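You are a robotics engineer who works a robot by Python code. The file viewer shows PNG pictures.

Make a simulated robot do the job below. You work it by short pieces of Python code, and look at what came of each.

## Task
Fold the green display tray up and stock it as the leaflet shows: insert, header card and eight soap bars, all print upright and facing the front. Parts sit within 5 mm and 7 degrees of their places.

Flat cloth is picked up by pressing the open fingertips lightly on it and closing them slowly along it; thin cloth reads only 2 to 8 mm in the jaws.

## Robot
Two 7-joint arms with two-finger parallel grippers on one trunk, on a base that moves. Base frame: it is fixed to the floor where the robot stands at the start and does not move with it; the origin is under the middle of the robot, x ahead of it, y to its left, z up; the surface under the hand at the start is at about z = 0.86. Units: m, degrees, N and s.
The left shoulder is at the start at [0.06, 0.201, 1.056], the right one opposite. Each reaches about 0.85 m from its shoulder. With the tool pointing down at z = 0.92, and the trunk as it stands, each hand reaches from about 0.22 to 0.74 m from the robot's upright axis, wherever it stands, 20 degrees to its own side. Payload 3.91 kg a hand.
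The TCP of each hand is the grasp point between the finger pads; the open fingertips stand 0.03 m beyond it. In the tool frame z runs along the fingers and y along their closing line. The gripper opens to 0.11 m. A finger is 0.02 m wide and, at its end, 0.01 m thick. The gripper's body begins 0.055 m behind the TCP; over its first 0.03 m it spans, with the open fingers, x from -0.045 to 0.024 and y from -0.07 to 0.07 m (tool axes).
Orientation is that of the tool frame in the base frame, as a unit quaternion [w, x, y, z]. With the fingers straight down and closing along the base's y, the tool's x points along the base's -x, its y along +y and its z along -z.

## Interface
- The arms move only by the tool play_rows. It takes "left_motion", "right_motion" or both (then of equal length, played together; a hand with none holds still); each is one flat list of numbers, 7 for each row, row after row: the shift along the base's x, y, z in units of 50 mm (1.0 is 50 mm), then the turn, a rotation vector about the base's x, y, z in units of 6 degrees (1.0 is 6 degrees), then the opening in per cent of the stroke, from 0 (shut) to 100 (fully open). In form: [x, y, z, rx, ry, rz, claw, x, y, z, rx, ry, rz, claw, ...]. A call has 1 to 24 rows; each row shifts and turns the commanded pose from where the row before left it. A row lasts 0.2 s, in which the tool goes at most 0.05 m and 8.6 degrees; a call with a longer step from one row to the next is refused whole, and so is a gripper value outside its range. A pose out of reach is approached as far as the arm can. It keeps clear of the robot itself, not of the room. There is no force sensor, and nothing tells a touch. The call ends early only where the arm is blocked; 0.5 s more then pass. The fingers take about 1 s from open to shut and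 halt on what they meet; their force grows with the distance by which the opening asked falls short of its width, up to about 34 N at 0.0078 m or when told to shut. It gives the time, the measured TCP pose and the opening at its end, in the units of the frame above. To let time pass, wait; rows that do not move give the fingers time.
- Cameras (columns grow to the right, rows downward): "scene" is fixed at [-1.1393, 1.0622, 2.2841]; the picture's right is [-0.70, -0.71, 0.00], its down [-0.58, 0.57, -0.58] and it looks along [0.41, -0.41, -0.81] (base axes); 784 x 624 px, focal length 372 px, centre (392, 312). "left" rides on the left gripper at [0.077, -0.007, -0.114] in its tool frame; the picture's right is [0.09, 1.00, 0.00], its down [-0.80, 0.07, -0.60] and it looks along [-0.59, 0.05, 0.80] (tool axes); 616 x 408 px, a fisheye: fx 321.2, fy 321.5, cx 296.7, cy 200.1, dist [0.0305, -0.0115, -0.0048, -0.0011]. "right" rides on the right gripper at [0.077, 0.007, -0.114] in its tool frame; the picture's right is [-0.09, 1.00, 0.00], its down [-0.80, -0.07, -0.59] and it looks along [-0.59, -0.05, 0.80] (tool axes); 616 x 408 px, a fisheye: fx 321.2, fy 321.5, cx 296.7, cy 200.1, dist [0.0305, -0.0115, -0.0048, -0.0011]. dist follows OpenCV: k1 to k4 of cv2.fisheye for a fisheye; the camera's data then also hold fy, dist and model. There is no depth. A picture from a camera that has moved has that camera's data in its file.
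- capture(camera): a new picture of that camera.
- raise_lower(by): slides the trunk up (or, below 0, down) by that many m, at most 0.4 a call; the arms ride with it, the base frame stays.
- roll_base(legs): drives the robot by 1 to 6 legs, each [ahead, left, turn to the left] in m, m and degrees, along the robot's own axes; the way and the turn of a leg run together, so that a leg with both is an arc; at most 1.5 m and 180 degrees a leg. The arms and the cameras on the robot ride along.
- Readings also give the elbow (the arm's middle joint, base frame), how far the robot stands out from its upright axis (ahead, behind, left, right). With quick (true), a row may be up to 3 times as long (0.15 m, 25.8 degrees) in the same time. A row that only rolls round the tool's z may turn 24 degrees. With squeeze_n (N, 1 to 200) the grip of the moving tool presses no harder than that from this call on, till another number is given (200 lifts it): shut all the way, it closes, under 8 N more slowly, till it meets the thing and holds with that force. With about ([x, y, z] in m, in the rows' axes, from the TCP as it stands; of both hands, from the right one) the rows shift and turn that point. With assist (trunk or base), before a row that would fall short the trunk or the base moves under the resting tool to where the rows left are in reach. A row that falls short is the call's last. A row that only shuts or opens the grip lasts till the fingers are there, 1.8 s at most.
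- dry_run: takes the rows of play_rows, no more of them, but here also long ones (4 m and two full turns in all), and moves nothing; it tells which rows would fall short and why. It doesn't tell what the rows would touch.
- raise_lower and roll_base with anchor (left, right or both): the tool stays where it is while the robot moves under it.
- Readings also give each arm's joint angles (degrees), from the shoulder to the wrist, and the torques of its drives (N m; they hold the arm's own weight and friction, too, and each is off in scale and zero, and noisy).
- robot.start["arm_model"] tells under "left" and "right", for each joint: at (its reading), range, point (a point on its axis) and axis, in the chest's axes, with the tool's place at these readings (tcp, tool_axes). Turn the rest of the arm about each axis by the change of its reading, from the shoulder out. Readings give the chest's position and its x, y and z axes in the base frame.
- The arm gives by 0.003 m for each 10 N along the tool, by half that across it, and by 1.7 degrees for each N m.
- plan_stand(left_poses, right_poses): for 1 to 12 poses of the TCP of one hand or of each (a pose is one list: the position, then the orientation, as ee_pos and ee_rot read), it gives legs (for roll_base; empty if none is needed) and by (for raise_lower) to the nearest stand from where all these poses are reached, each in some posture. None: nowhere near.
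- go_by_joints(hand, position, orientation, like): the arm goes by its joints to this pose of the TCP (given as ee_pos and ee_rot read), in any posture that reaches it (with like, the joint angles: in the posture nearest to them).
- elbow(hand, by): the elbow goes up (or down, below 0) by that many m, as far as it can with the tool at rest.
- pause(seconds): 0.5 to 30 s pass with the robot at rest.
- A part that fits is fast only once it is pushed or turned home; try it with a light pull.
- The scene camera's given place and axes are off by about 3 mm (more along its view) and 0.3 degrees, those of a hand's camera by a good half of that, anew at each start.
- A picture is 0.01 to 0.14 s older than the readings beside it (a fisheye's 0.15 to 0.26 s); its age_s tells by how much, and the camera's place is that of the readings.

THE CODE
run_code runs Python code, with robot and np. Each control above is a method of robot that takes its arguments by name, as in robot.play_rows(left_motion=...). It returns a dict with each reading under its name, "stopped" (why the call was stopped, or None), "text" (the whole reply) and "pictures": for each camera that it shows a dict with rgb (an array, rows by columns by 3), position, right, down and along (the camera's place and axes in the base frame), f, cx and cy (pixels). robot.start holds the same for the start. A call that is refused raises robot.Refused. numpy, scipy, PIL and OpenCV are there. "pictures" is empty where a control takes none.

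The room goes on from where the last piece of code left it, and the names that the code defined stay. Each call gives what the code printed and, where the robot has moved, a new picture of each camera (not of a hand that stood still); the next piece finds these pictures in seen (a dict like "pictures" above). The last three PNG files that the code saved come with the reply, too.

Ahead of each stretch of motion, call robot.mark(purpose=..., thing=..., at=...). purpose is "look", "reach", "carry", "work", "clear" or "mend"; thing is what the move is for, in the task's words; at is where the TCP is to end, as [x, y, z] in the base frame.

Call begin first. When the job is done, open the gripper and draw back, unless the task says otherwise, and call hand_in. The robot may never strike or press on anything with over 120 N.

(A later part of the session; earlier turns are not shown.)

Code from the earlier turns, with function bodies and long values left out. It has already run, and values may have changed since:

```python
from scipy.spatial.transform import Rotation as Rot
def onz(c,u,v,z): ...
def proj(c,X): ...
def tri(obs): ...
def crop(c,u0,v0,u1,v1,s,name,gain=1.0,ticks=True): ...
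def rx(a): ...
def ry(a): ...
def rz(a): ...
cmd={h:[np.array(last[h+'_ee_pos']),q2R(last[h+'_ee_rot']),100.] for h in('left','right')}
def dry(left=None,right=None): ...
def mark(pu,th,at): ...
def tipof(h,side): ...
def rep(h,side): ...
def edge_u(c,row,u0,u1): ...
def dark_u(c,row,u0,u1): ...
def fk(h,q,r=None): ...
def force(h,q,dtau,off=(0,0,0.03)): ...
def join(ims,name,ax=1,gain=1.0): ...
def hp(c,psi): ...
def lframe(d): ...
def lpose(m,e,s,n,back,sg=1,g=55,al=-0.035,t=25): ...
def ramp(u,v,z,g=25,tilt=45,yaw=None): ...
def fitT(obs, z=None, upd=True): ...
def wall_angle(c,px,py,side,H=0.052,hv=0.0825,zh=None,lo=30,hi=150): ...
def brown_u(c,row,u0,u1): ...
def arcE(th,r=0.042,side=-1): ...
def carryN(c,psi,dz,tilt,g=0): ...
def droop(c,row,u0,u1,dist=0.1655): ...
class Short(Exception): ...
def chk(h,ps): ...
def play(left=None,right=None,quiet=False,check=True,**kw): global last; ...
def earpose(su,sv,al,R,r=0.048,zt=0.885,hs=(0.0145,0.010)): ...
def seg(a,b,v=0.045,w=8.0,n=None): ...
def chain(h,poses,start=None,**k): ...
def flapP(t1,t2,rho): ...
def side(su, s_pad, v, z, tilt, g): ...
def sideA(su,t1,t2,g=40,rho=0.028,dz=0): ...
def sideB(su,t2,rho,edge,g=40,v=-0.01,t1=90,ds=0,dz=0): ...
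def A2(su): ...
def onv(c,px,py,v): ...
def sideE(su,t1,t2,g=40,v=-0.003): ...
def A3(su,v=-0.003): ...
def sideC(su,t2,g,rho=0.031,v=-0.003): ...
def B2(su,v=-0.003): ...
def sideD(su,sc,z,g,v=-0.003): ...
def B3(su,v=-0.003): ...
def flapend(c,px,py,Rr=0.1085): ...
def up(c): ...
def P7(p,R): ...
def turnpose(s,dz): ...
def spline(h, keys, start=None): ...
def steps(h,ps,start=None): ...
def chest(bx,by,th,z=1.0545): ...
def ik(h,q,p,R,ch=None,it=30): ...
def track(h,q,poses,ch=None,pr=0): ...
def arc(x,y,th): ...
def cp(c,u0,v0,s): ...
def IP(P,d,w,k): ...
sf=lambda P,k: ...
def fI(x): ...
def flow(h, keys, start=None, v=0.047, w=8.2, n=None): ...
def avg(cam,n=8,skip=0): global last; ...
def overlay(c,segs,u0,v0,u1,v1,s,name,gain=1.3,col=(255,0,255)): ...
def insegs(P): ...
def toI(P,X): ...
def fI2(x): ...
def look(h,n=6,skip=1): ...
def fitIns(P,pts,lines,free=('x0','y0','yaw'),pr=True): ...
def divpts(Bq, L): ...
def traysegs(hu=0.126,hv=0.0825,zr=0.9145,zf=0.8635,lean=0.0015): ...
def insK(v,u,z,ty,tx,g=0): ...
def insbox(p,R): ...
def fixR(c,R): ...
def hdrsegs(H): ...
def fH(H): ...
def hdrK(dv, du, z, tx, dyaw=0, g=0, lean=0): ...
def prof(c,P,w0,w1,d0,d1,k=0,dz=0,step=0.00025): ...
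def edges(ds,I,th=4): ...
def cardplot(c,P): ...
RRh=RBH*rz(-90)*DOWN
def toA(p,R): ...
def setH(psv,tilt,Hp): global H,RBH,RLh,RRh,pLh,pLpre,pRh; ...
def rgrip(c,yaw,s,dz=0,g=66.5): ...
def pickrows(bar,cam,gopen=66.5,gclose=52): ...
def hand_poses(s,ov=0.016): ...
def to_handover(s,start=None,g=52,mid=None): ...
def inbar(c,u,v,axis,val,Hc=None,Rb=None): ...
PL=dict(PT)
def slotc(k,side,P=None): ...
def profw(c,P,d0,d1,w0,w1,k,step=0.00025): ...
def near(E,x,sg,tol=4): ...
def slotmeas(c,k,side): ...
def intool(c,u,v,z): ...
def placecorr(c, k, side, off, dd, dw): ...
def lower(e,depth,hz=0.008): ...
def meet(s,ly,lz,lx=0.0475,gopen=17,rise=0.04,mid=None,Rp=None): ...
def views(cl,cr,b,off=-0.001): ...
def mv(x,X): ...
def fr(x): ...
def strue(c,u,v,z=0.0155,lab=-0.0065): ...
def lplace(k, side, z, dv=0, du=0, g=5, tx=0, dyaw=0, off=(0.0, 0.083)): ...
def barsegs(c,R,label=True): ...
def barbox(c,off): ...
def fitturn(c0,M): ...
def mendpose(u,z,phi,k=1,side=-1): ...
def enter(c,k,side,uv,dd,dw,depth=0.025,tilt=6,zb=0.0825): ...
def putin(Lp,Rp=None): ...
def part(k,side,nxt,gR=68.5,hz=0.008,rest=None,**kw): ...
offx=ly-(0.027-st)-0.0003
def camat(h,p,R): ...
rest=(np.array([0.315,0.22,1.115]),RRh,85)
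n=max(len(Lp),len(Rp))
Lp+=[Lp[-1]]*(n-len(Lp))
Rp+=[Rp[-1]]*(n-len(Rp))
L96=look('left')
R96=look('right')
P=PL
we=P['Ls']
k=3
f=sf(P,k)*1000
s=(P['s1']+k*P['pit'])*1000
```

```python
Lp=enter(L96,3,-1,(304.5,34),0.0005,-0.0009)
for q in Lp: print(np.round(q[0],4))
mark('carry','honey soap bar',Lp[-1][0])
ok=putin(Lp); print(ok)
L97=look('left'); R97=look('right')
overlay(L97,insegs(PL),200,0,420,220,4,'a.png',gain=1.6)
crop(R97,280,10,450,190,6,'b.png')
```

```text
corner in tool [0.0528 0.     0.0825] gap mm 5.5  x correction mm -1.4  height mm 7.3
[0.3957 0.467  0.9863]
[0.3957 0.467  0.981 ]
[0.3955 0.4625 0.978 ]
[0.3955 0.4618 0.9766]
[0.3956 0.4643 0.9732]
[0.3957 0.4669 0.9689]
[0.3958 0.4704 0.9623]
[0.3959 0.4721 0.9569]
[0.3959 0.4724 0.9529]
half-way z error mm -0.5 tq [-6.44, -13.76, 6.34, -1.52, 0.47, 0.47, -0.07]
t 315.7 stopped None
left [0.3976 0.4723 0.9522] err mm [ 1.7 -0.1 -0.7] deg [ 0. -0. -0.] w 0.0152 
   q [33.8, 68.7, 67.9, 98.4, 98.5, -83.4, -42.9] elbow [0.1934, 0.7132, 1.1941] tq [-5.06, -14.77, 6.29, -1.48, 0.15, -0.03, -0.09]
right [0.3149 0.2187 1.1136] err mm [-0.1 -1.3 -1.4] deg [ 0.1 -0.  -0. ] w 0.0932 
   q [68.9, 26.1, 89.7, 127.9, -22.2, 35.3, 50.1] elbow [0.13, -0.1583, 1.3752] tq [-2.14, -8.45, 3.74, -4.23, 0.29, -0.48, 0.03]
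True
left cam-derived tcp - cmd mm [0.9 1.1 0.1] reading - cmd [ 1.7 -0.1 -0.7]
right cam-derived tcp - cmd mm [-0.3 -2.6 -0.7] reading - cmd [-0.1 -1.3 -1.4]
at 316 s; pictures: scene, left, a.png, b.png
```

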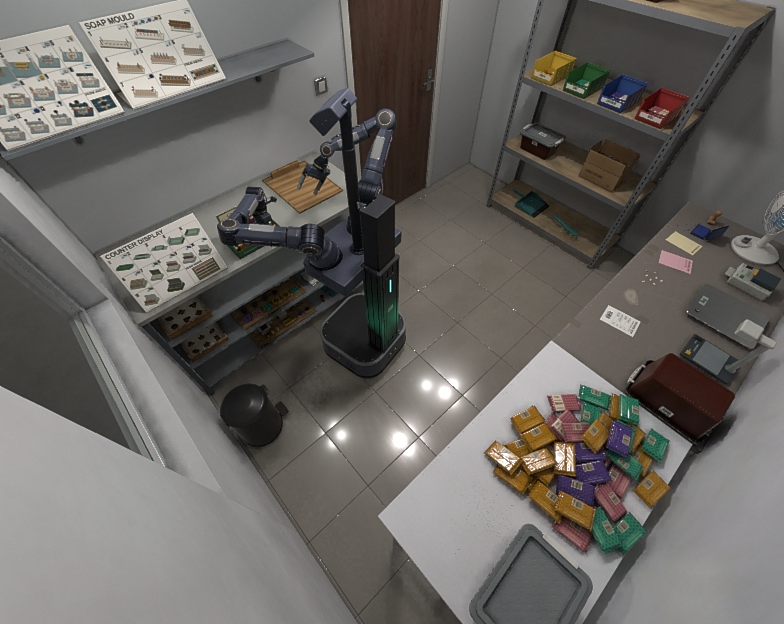

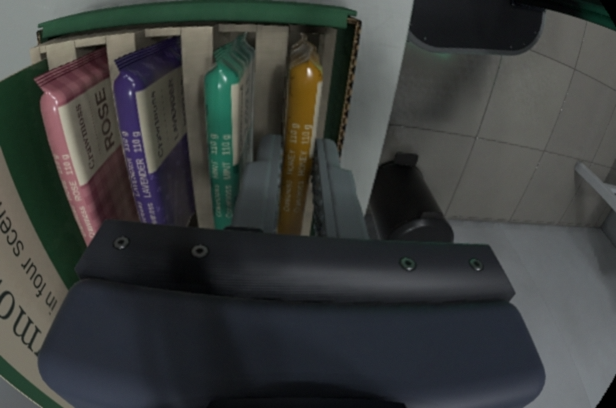

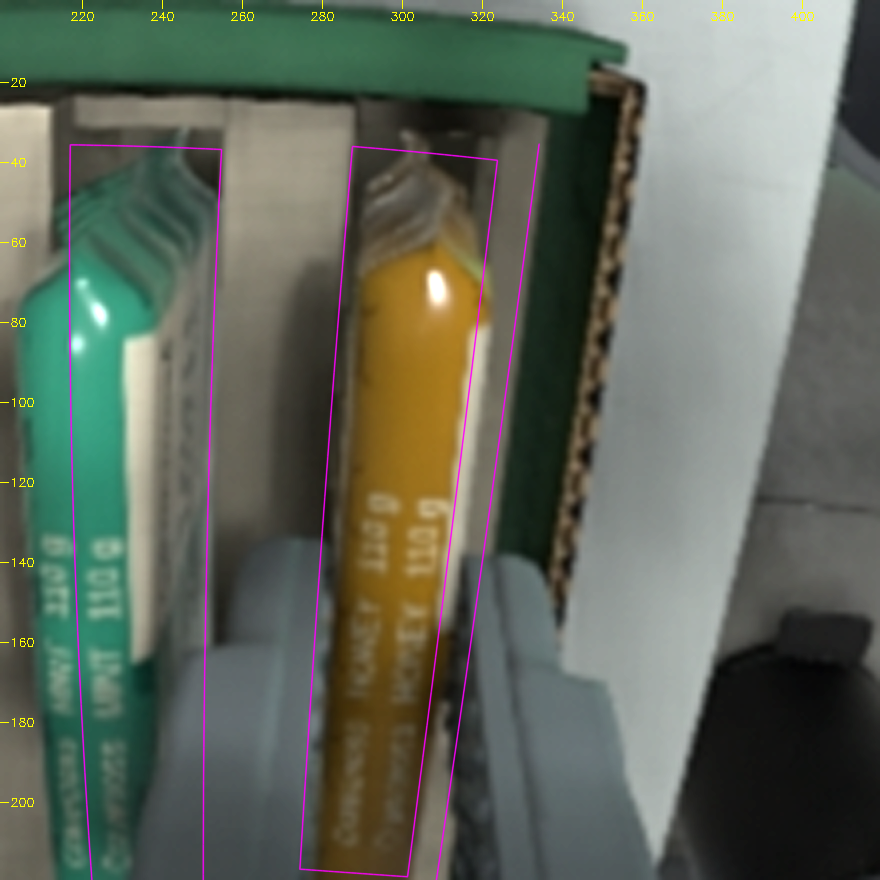

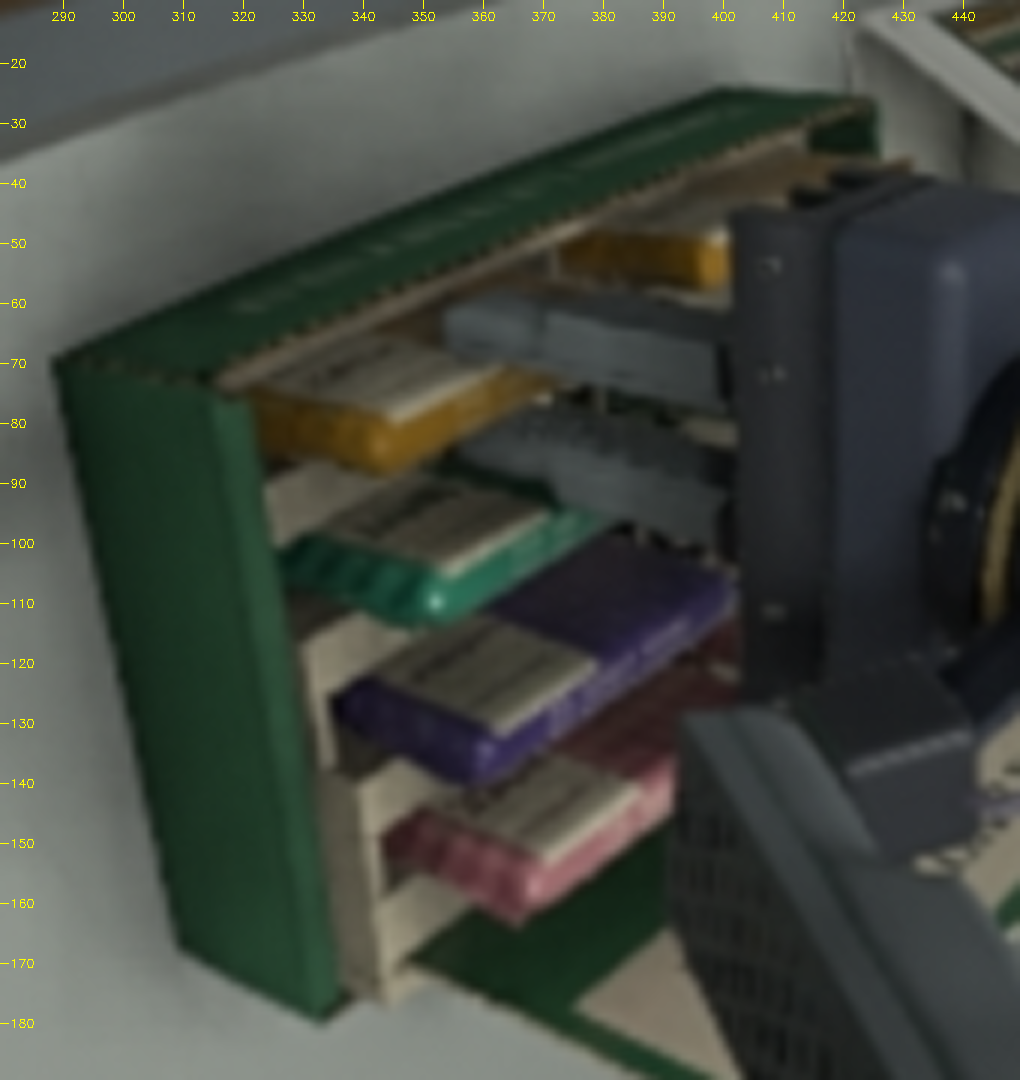

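```python
p,R,g=cmd['left']
pts=np.array([[0.385,0.41,0.865],[0.395,0.665,0.865],[0.53,0.41,1.04],[0.54,0.66,1.04],[0.535,0.405,0.865],[0.40,0.66,0.935],[0.51,0.66,0.97]])
cands=[([0.32,0.52,1.14],ry(-20)*R),([0.32,0.55,1.14],ry(-25)*rx(10)*R),([0.31,0.56,1.12],ry(-30)*rx(10)*R),([0.31,0.58,1.12],ry(-30)*rx(15)*R),([0.32,0.56,1.12],ry(-25)*rx(10)*rz(-30)*R)]
for q,Rq in cands:
    c=camat('left',np.array(q),Rq); print(q,np.round(c['position'],2),np.round(c['along'],2),np.round(proj(c,pts)).tolist())
    dry(left=[[np.array(q),Rq,85]])
```

```text
[0.32, 0.52, 1.14] [0.28 0.44 1.25] [ 0.25  0.59 -0.76] [[330.0, -33.0], [308.0, 159.0], [114.0, -31.0], [144.0, 199.0], [216.0, -35.0], [287.0, 179.0], [197.0, 175.0]]
every row is in reach
[0.32, 0.55, 1.14] [0.28 0.46 1.23] [ 0.27  0.72 -0.64] [[361.0, -98.0], [330.0, 103.0], [122.0, -97.0], [155.0, 138.0], [238.0, -101.0], [305.0, 123.0], [212.0, 114.0]]
every row is in reach
[0.31, 0.56, 1.12] [0.26 0.47 1.21] [ 0.32  0.72 -0.61] [[370.0, -107.0], [336.0, 103.0], [119.0, -106.0], [152.0, 131.0], [246.0, -109.0], [307.0, 122.0], [212.0, 109.0]]
every row is in reach
[0.31, 0.58, 1.12] [0.27 0.48 1.2 ] [ 0.29  0.78 -0.55] [[376.0, -145.0], [340.0, 70.0], [111.0, -140.0], [146.0, 100.0], [245.0, -146.0], [309.0, 89.0], [209.0, 76.0]]
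every row is in reach
[0.32, 0.56, 1.12] [0.24 0.47 1.2 ] [ 0.54  0.66 -0.52] [[249.0, -113.0], [346.0, 83.0], [44.0, 24.0], [198.0, 197.0], [152.0, -47.0], [327.0, 116.0], [240.0, 151.0]]
every row is in reach
at 316 s; pictures: scene
```

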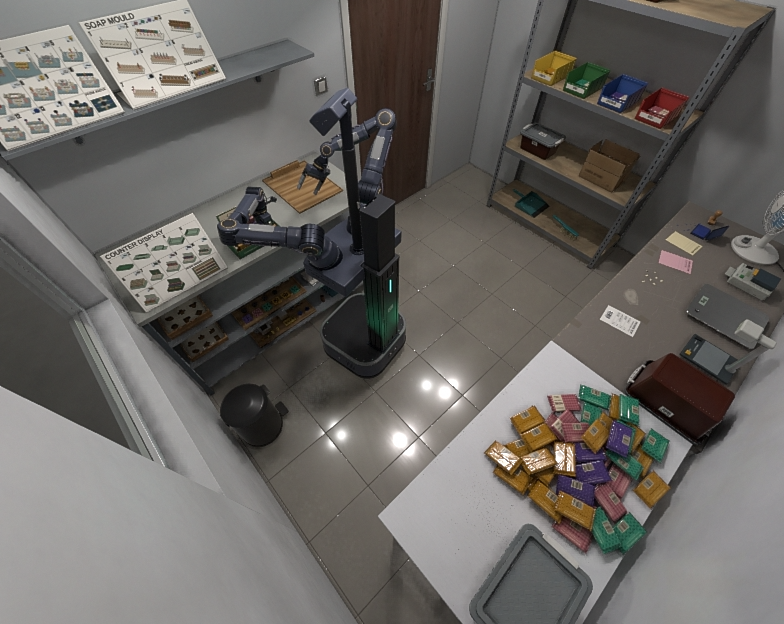

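```python
cands=[([0.31,0.46,1.14],ry(-25)*R),([0.30,0.48,1.13],ry(-30)*rx(-8)*R),([0.29,0.50,1.12],ry(-35)*rx(-12)*R),([0.30,0.47,1.14],ry(-30)*rx(-5)*R)]
for q,Rq in cands:
    c=camat('left',np.array(q),Rq); print(q,np.round(c['position'],2),np.round(c['along'],2),np.round(proj(c,pts)).tolist())
    dry(left=[[np.array(q),Rq,85]])
```

```text
[0.31, 0.46, 1.14] [0.26 0.38 1.25] [ 0.32  0.59 -0.74] [[339.0, 18.0], [316.0, 193.0], [133.0, 29.0], [164.0, 227.0], [233.0, 8.0], [293.0, 215.0], [212.0, 206.0]]
every row is in reach
[0.3, 0.48, 1.13] [0.24 0.42 1.24] [ 0.42  0.48 -0.77] [[347.0, 34.0], [323.0, 217.0], [143.0, 33.0], [163.0, 239.0], [246.0, 27.0], [297.0, 236.0], [215.0, 223.0]]
every row is in reach
[0.29, 0.5, 1.12] [0.22 0.45 1.23] [ 0.5   0.41 -0.76] [[356.0, 33.0], [332.0, 224.0], [153.0, 27.0], [165.0, 236.0], [259.0, 31.0], [302.0, 240.0], [220.0, 223.0]]
every row is in reach
[0.3, 0.47, 1.14] [0.24 0.4  1.25] [ 0.4   0.52 -0.75] [[351.0, 31.0], [326.0, 208.0], [150.0, 32.0], [171.0, 231.0], [250.0, 22.0], [301.0, 227.0], [221.0, 214.0]]
every row is in reach
at 316 s; pictures: scene
```

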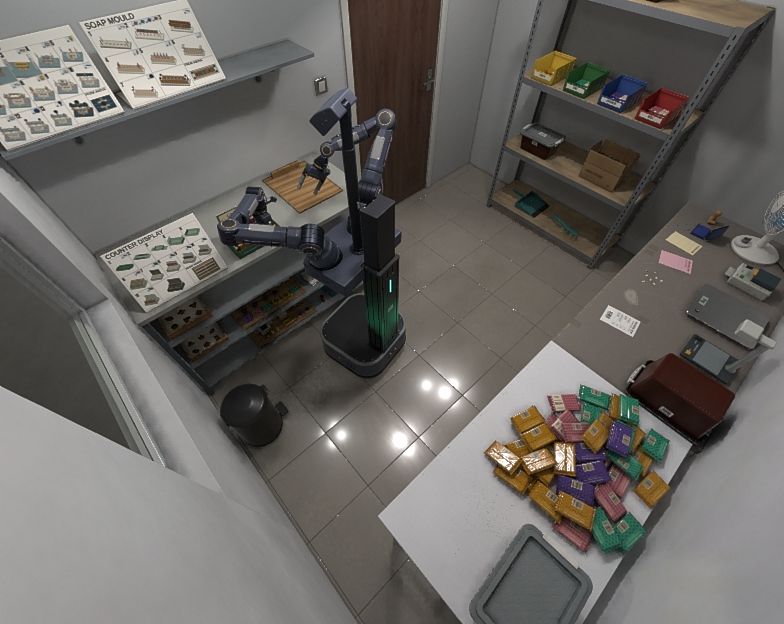

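```python
p,R,g=cmd['left']; Rf=ry(-33)*rx(-6)*R; pf=np.array([0.30,0.485,1.135])
Lp=[[p,R,17]]*3+[[p+[0,0,0.012],R,17],[p+[-0.001,0,0.04],R,17]]
Rm=lambda f:Rot.from_rotvec((Rf*R.inv()).as_rotvec()*f)*R
Lp+=flow('left',[(p+[-0.018,0.002,0.09],Rm(0.15),30),(pf,Rf,100)],start=Lp[-1],v=0.04)
Lp+=[Lp[-1]]
print(len(Lp),steps('left',Lp)); r=dry(left=Lp)
assert 'every row is in reach' in r['text']
mark('clear','honey soap bar',pf)
play(left=Lp)
L98=look('left'); R98=look('right')
crop(L98,110,0,400,250,5,'a.png')
crop(R98,270,10,500,200,6,'b.png')
```

```text
11 (np.float64(0.0384), np.float64(7.87))
every row is in reach
t 318.4 stopped None
left [0.3003 0.4832 1.1333] err mm [ 0.3 -1.8 -1.7] deg [-0.1 -0.1  0.2] w 0.1101 
   q [65.6, 49.0, 111.6, 130.0, 101.4, -74.0, -33.7] elbow [0.0236, 0.7712, 1.2705] tq [-2.39, -9.59, 4.62, -4.31, -0.32, 0.36, 0.0]
right [0.3152 0.2189 1.1136] err mm [ 0.2 -1.1 -1.4] deg [ 0.1 -0.  -0. ] w 0.0932 
   q [68.4, 26.3, 88.9, 127.9, -22.4, 35.1, 50.1] elbow [0.1304, -0.1602, 1.3758] tq [-1.76, -9.11, 3.75, -4.1, 0.39, -0.56, 0.06]
left cam-derived tcp - cmd mm [ 0.1  0.9 -1.6] reading - cmd [ 0.3 -1.8 -1.7]
right cam-derived tcp - cmd mm [ 0.2 -2.  -0.7] reading - cmd [ 0.2 -1.1 -1.4]
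at 318 s; pictures: scene, left, a.png, b.png
```

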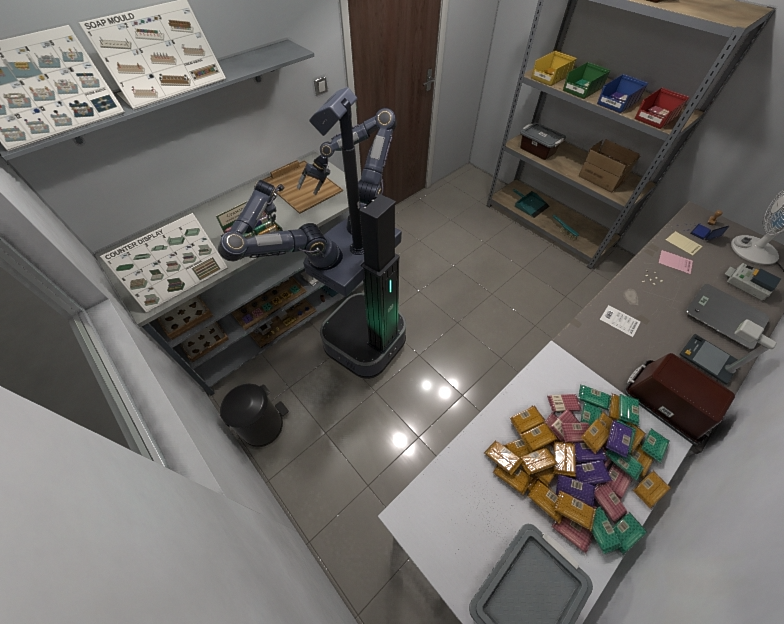

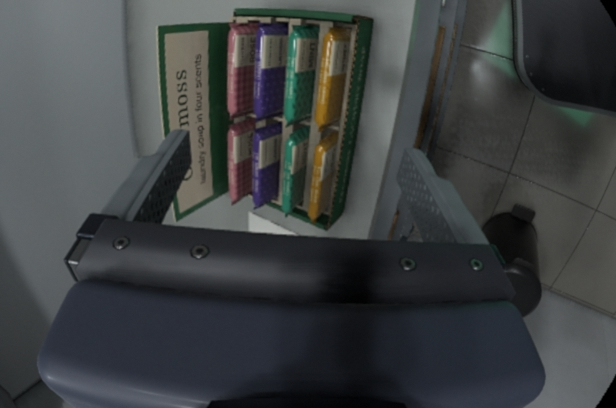

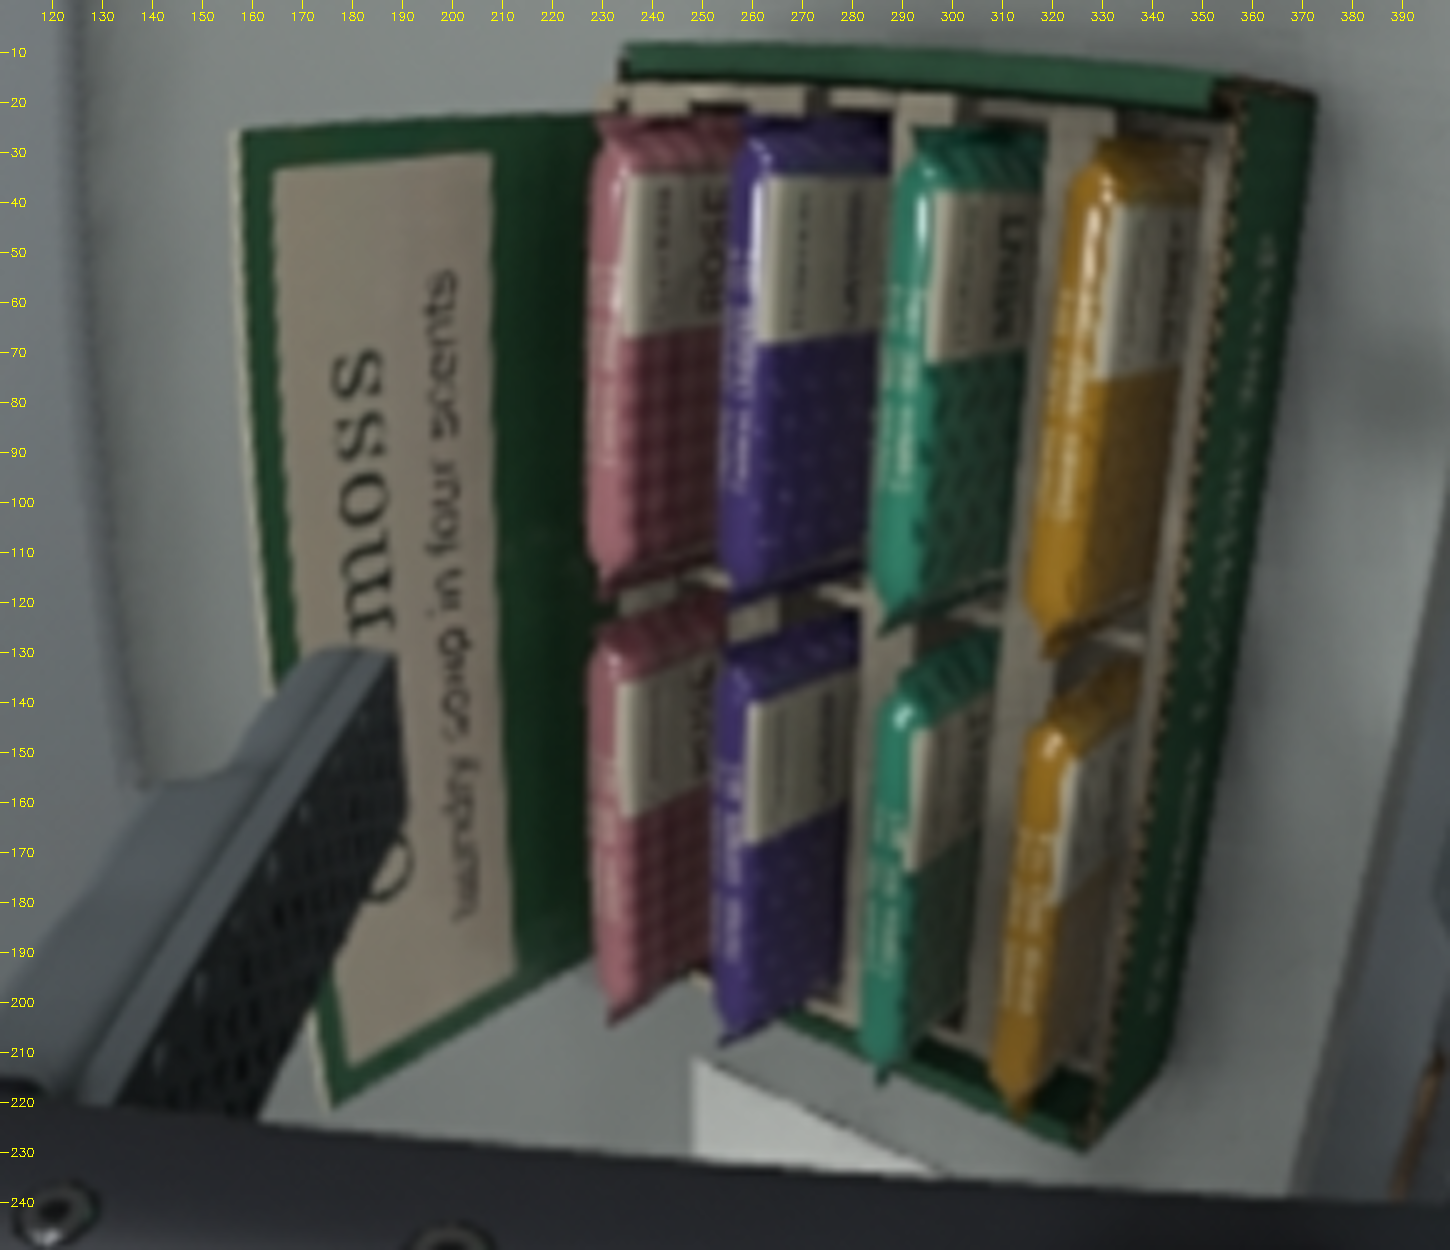

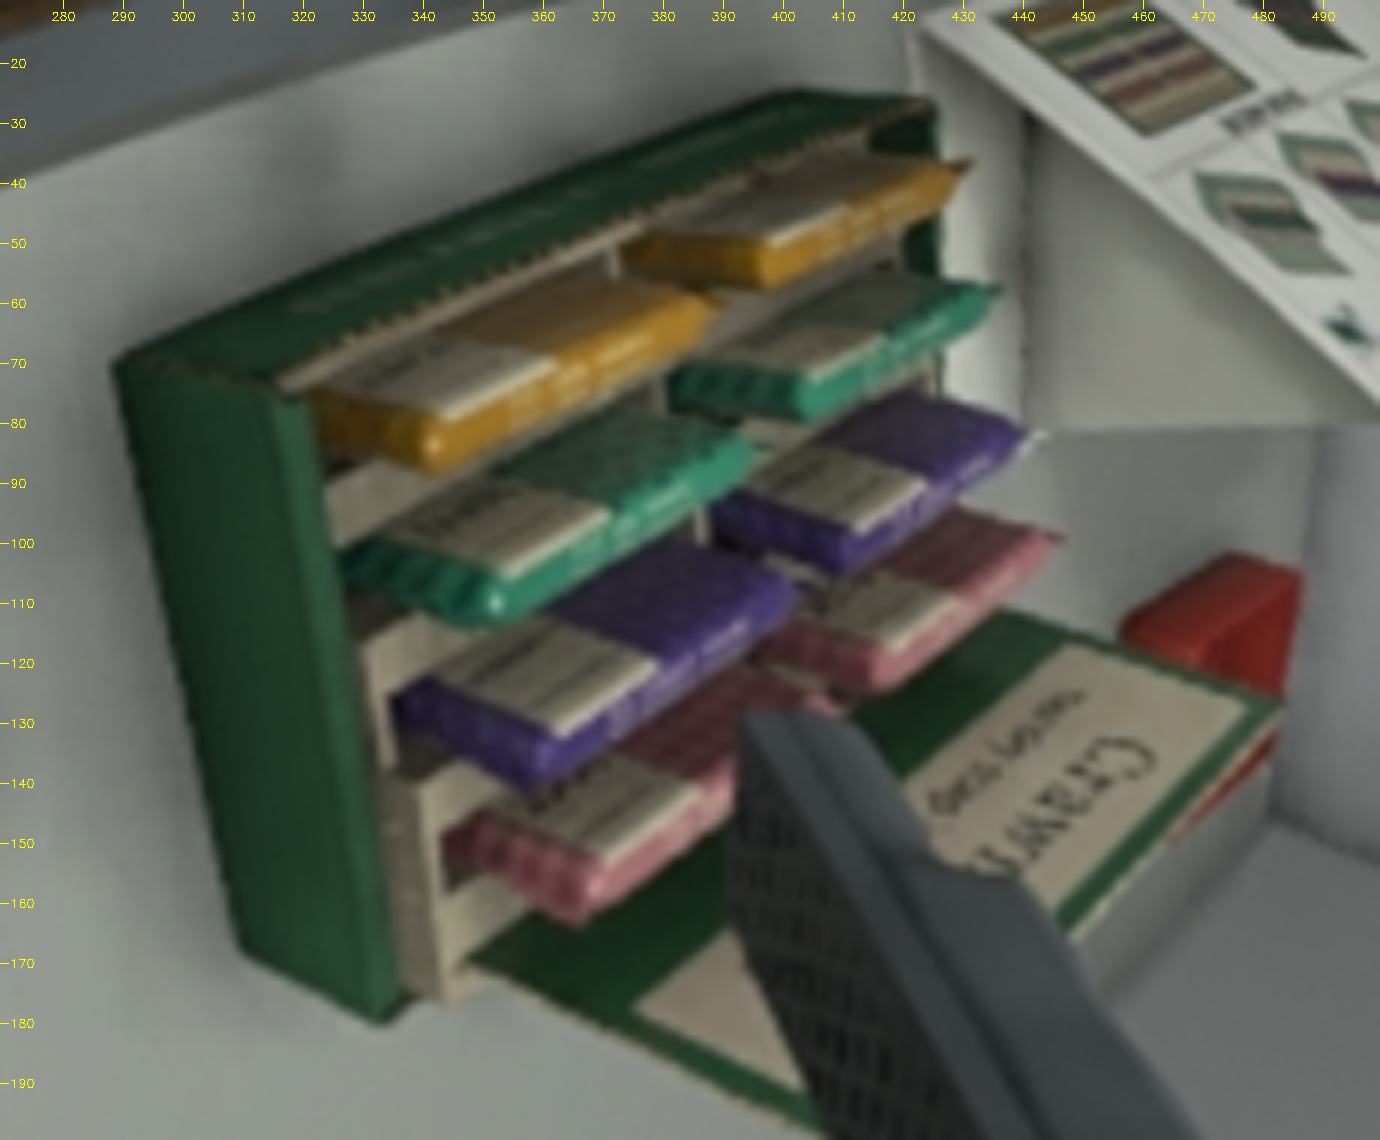

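```python
print(PL)
pl={'roseR':((230,118.5),(411,128)),'lavR':((255.5,120),(406,107)),'mintR':((285.5,126.5),(397,84)),'honR':((318.5,131.5),(390,60)),
'roseL':((231,204.5),(447,99)),'lavL':((253.5,209),(443.5,82)),'mintL':((286,216),(436.5,57.5)),'honL':((313,224),(431.5,36.5))}
def tri2(a,b):
    A=np.zeros((3,3)); B=np.zeros(3); rays=[]
    for c,uv in((L98,a),(R98,b)):
        o=np.array(c['position']); d=onz(c,*uv,0.9)-o; d/=np.linalg.norm(d); M=np.eye(3)-np.outer(d,d); A+=M; B+=M@o; rays.append((o,d))
    X=np.linalg.solve(A,B); return X,np.linalg.norm(np.cross(X-rays[0][0],rays[0][1]))*2
Ri=rz(PL['yaw']).inv()
for i,(n,(a,b)) in enumerate(pl.items()):
    X,e=tri2(a,b); k=i%4; side=-1 if i<4 else 1
    q=Ri.apply(X-slotc(k,side)); print(n,np.round(X,4),'gap',round(e*1e3,1),'rel slot d,w,z mm',np.round(q*1e3,1))
for n,a,b in [('tray FL top',(327,229.5),(425,26)),('tray FR top',(357,15.5),(315,74)),('tray FR bottom',(372.5,19),(288,70.5)),('tray FL bottom',(343,213),(400,24.5)),('tray BR top',(234,8.5),(333,180)),('header TL',(176,221.5),(483,127.5)),('insert BR top',(229,17.5),(344,176.5))]:
    X,e=tri2(a,b); print(n,np.round(X,4),round(e*1e3,1),np.round(Ri.apply(X-[PL['x0'],PL['y0'],0])*1e3,1))
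```

```text
{'x0': 0.5455999999999999, 'y0': 0.5344, 'yaw': np.float64(177.43167631473622), 'zt': 0.927, 'st': np.float64(0.010767230463510243), 'L': np.float64(0.12455229174090929), 'Ls': np.float64(0.12169956329137409), 'hb': np.float64(0.008384608694101901), 'hf': np.float64(0.012696611033313444), 's1': 0.0329, 'sw': 0.0188, 'pit': 0.03445, 'e1': 0.0675, 'D': np.float64(0.1601528442727093), 'dv': np.float64(0.001975285539779515)}
roseR [0.4999 0.5292 0.9677] gap 0.1 rel slot d,w,z mm [  3.2 -54.6  40.7]
lavR [0.464  0.5263 0.9618] gap 1.5 rel slot d,w,z mm [  4.4 -50.1  45.6]
mintR [0.4338 0.5327 0.9434] gap 3.2 rel slot d,w,z mm [  0.4 -55.2  37.9]
honR [0.3968 0.5331 0.9333] gap 2.1 rel slot d,w,z mm [  3.  -53.9  38.6]
roseL [0.5002 0.6479 0.9711] gap 3.2 rel slot d,w,z mm [  8.1 -49.6  44.1]
lavL [0.4678 0.6466 0.9635] gap 1.8 rel slot d,w,z mm [  6.  -46.7  47.3]
mintL [0.4261 0.6489 0.9486] gap 1.9 rel slot d,w,z mm [ 13.3 -47.2  43.1]
honL [0.3914 0.6532 0.9378] gap 2.5 rel slot d,w,z mm [ 13.7 -49.9  43.1]
tray FL top [0.3795 0.6689 0.9174] 3.9 [ 171.9 -126.9  917.4]
tray FR top [0.3723 0.4038 0.9145] 1.3 [167.3 138.3 914.5]
tray FR bottom [0.3749 0.4035 0.8609] 1.4 [164.7 138.4 860.9]
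tray FL bottom [0.3831 0.6728 0.8617] 2.2 [ 168.6 -131.   861.7]
tray BR top [0.5393 0.3971 0.9164] 2.0 [  0.1 137.5 916.4]
header TL [0.5331 0.6503 1.0435] 0.2 [  17.7 -115.2 1043.5]
insert BR top [0.5355 0.4093 0.9288] 2.8 [  4.5 125.4 928.8]
at 318 s; pictures: none, as the robot has not moved
```

```python
L99=look('left',10); R99=look('right',10)
a=crop(L99,220,10,360,130,10,'a.png'); b=crop(R99,320,25,450,170,9,'b.png'); c=crop(L99,220,110,360,235,10,'c.png')
```

```text
left cam-derived tcp - cmd mm [ 0.1  0.9 -1.6] reading - cmd [ 0.3 -1.8 -1.7]
right cam-derived tcp - cmd mm [ 0.2 -2.  -0.7] reading - cmd [ 0.2 -1.1 -1.4]
at 318 s; pictures: a.png, b.png, c.png
```

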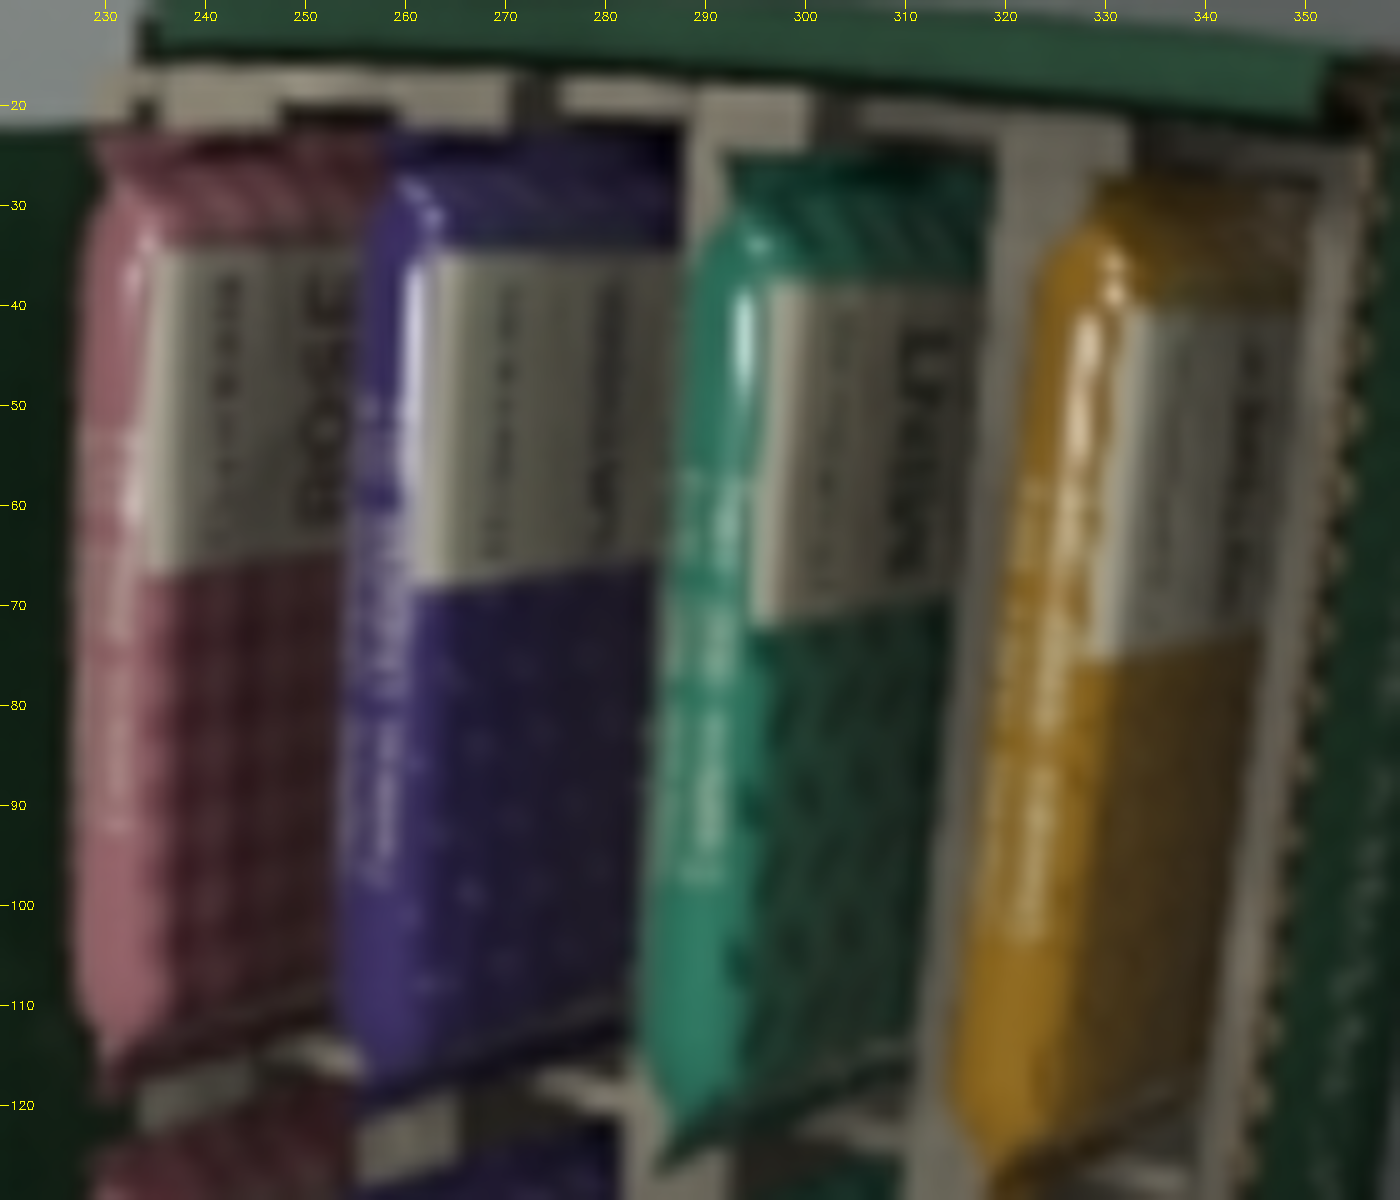

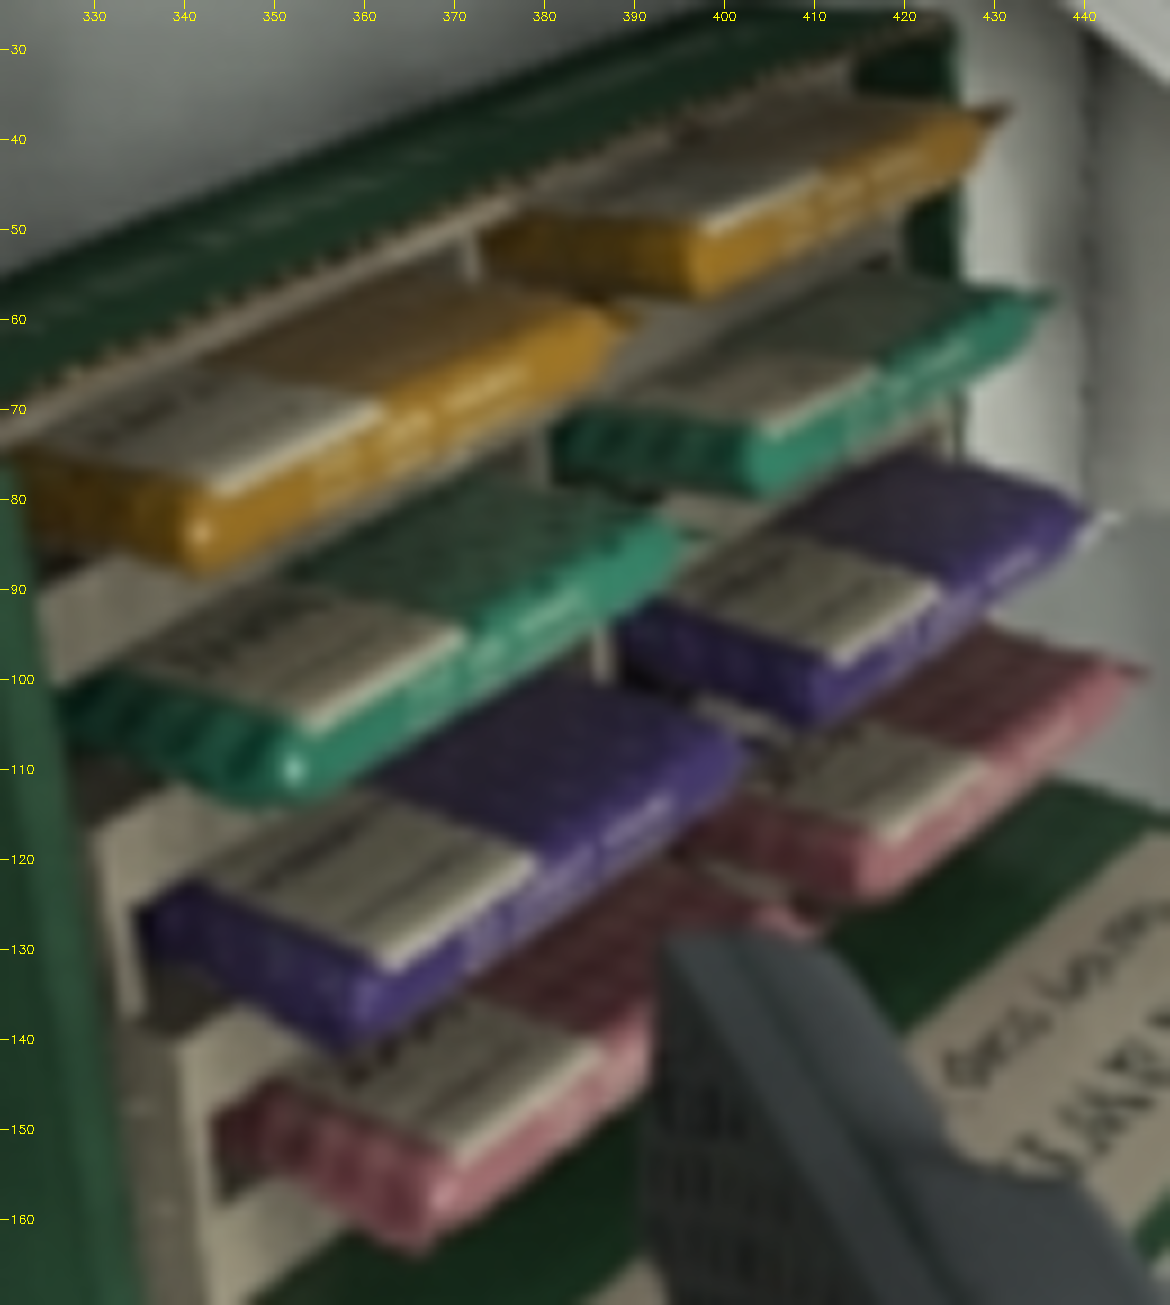

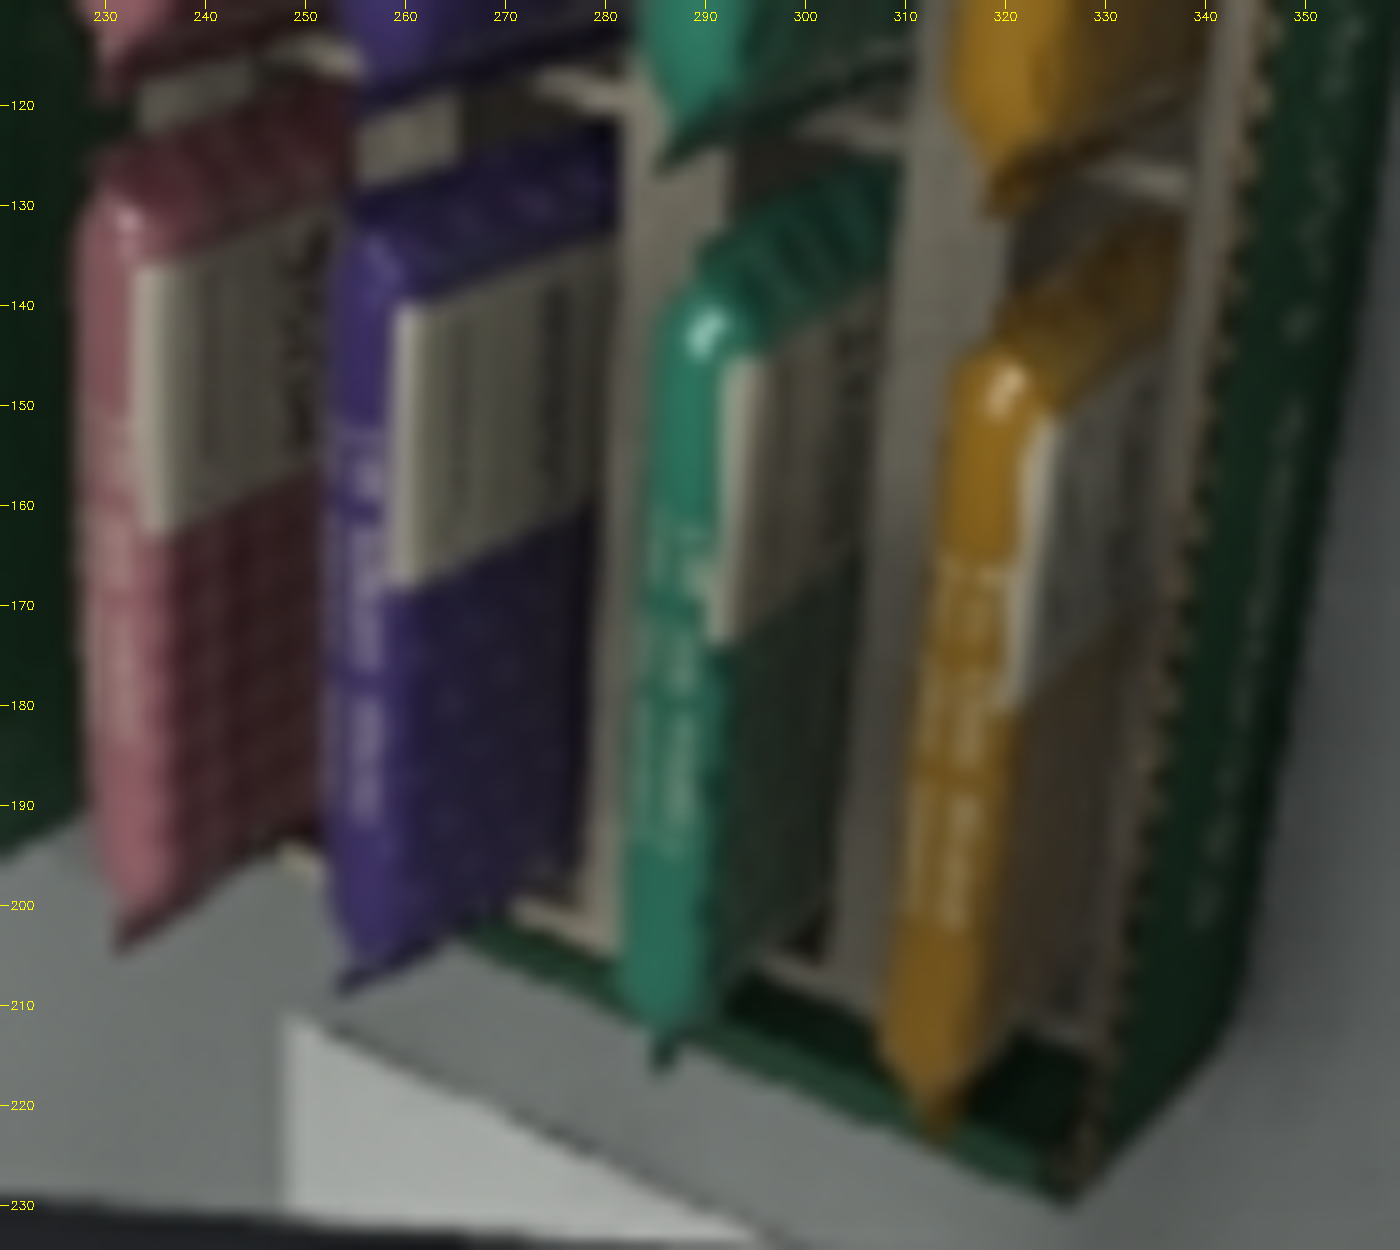

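```python
from scipy.optimize import least_squares
lab={'roseR':[((235,34.5),(371,153.5)),((233.8,66.8),(386.5,141.3))],
'lavR':[((262.5,34.8),(363.3,132.5)),((261,68.7),(379.3,120.5))],
'mintR':[((296.2,37.7),(354.2,105.8)),((294.4,72.2),(371.5,95.2))],
'honR':[((331.8,40.5),(344,79.8)),((328.3,75.8),(362.3,70.3))],
'roseL':[((233.3,136),(419,117.7)),((233.5,163),(429.5,109.7))],
'lavL':[((259.2,140),(413.3,98.3)),((258.7,168.7),(424,90))],
'mintL':[((292.3,145.5),(405.7,72.8)),((290.2,174.3),(417.2,65.8))],
'honL':[((323,152),(399,50.3)),((319.7,180.7),(411.2,44))]}
def cc(c,r):
    c=dict(c); T=Rot.from_rotvec(np.radians(r))
    for k in('right','down','along'): c[k]=T.apply(c[k])
    return c
fr=lambda k:PL['s1']+PL['sw']+k*PL['pit']; bk=lambda k:PL['s1']+k*PL['pit']; Ls=PL['Ls']
fl=[((fr(3),0,3),(338.3,128.3)),((fr(2),0,2),(310,124.3)),((fr(1),0,1),(281.5,120)),((fr(3),Ls,3),(351,28.5)),((fr(2),Ls,2),(319,25.3)),((fr(1),Ls,1),(288,22.3)),((fr(2),-Ls,2),(302.5,206)),((fr(1),-Ls,1),(277.5,200.5)),((bk(0),Ls,0),(247.5,20))]
frr=[((fr(3),0,3),(371.5,50.5)),((fr(1),Ls,1),(334.3,124.8)),((bk(1),Ls,1),(335.7,136.5)),((fr(0),Ls,0),(343,148.5)),((bk(0),Ls,0),(344.3,158))]
def build(x):
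    P=dict(PL); P['x0']+=x[0]/1e3; P['y0']+=x[1]/1e3; P['yaw']+=x[2]
    return P,cc(L99,x[3:6]),cc(R99,x[6:9])
def res(x):
    P,cl,cr=build(x); o=[]
    for a,uv in fl: o+=list(proj(cl,IP(P,*a))-uv)
    for a,uv in frr: o+=list(proj(cr,IP(P,*a))-uv)
    for v in lab.values():
        for a,b in v: o+=list(np.concatenate(tri([(cl,*a),(cr,*b)])[1]) if False else np.r_[proj(cl,tri([(cl,*a),(cr,*b)])[0])-a,proj(cr,tri([(cl,*a),(cr,*b)])[0])-b])
    return np.r_[o,x[3:9]/0.6]
s=least_squares(res,np.zeros(9)); print(np.round(s.x,2),'rms',np.sqrt(np.mean(s.fun**2))); print(np.round(s.fun[:28],1))
PF,cl,cr=build(s.x); Ri=rz(PF['yaw']).inv()
for i,(n,v) in enumerate(lab.items()):
    k=i%4; side=-1 if i<4 else 1
    q=[Ri.apply(tri([(cl,*a),(cr,*b)])[0]-slotc(k,side,PF))*1e3 for a,b in v]
    print(n,np.round(q[0],1),np.round(q[1],1))
overlay(cl,insegs(PF),220,10,360,235,5,'a.png',gain=1.6); overlay(cr,insegs(PF),300,20,450,190,7,'b.png',gain=1.6)
```

```text
[ 3.71  3.39  0.35  0.71 -0.35  0.12  0.2  -0.37 -0.35] rms 0.2860757627852455
[ 0.1  0.9 -0.2  0.   0.6 -0.1  0.  -0.3  0.1 -0.7  0.4 -0.2 -0.6  0.3  0.3  0.5 -0.3  0.1  0.5  0.1  0.1  0.4  0.3  0.1 -0.2 -0.4 -0.2  0.8]
roseR [ 6.6 44.  38.3] [ 6.1  6.5 37.8]
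lavR [ 3.1 44.9 38.7] [ 2.6  6.6 37.2]
mintR [ 4.9 44.4 37.5] [ 5.2  6.7 36.9]
honR [ 5.8 45.3 36.3] [ 5.8  7.4 35.8]
roseL [ 8.8 46.1 41.9] [ 6.4  7.8 39.9]
lavL [ 5.7 45.6 41.2] [ 3.7  5.  37.7]
mintL [10.9 45.7 39. ] [ 9.7  6.1 36.5]
honL [10.9 44.2 38.2] [10.8  5.8 36.8]
at 318 s; pictures: a.png, b.png
```

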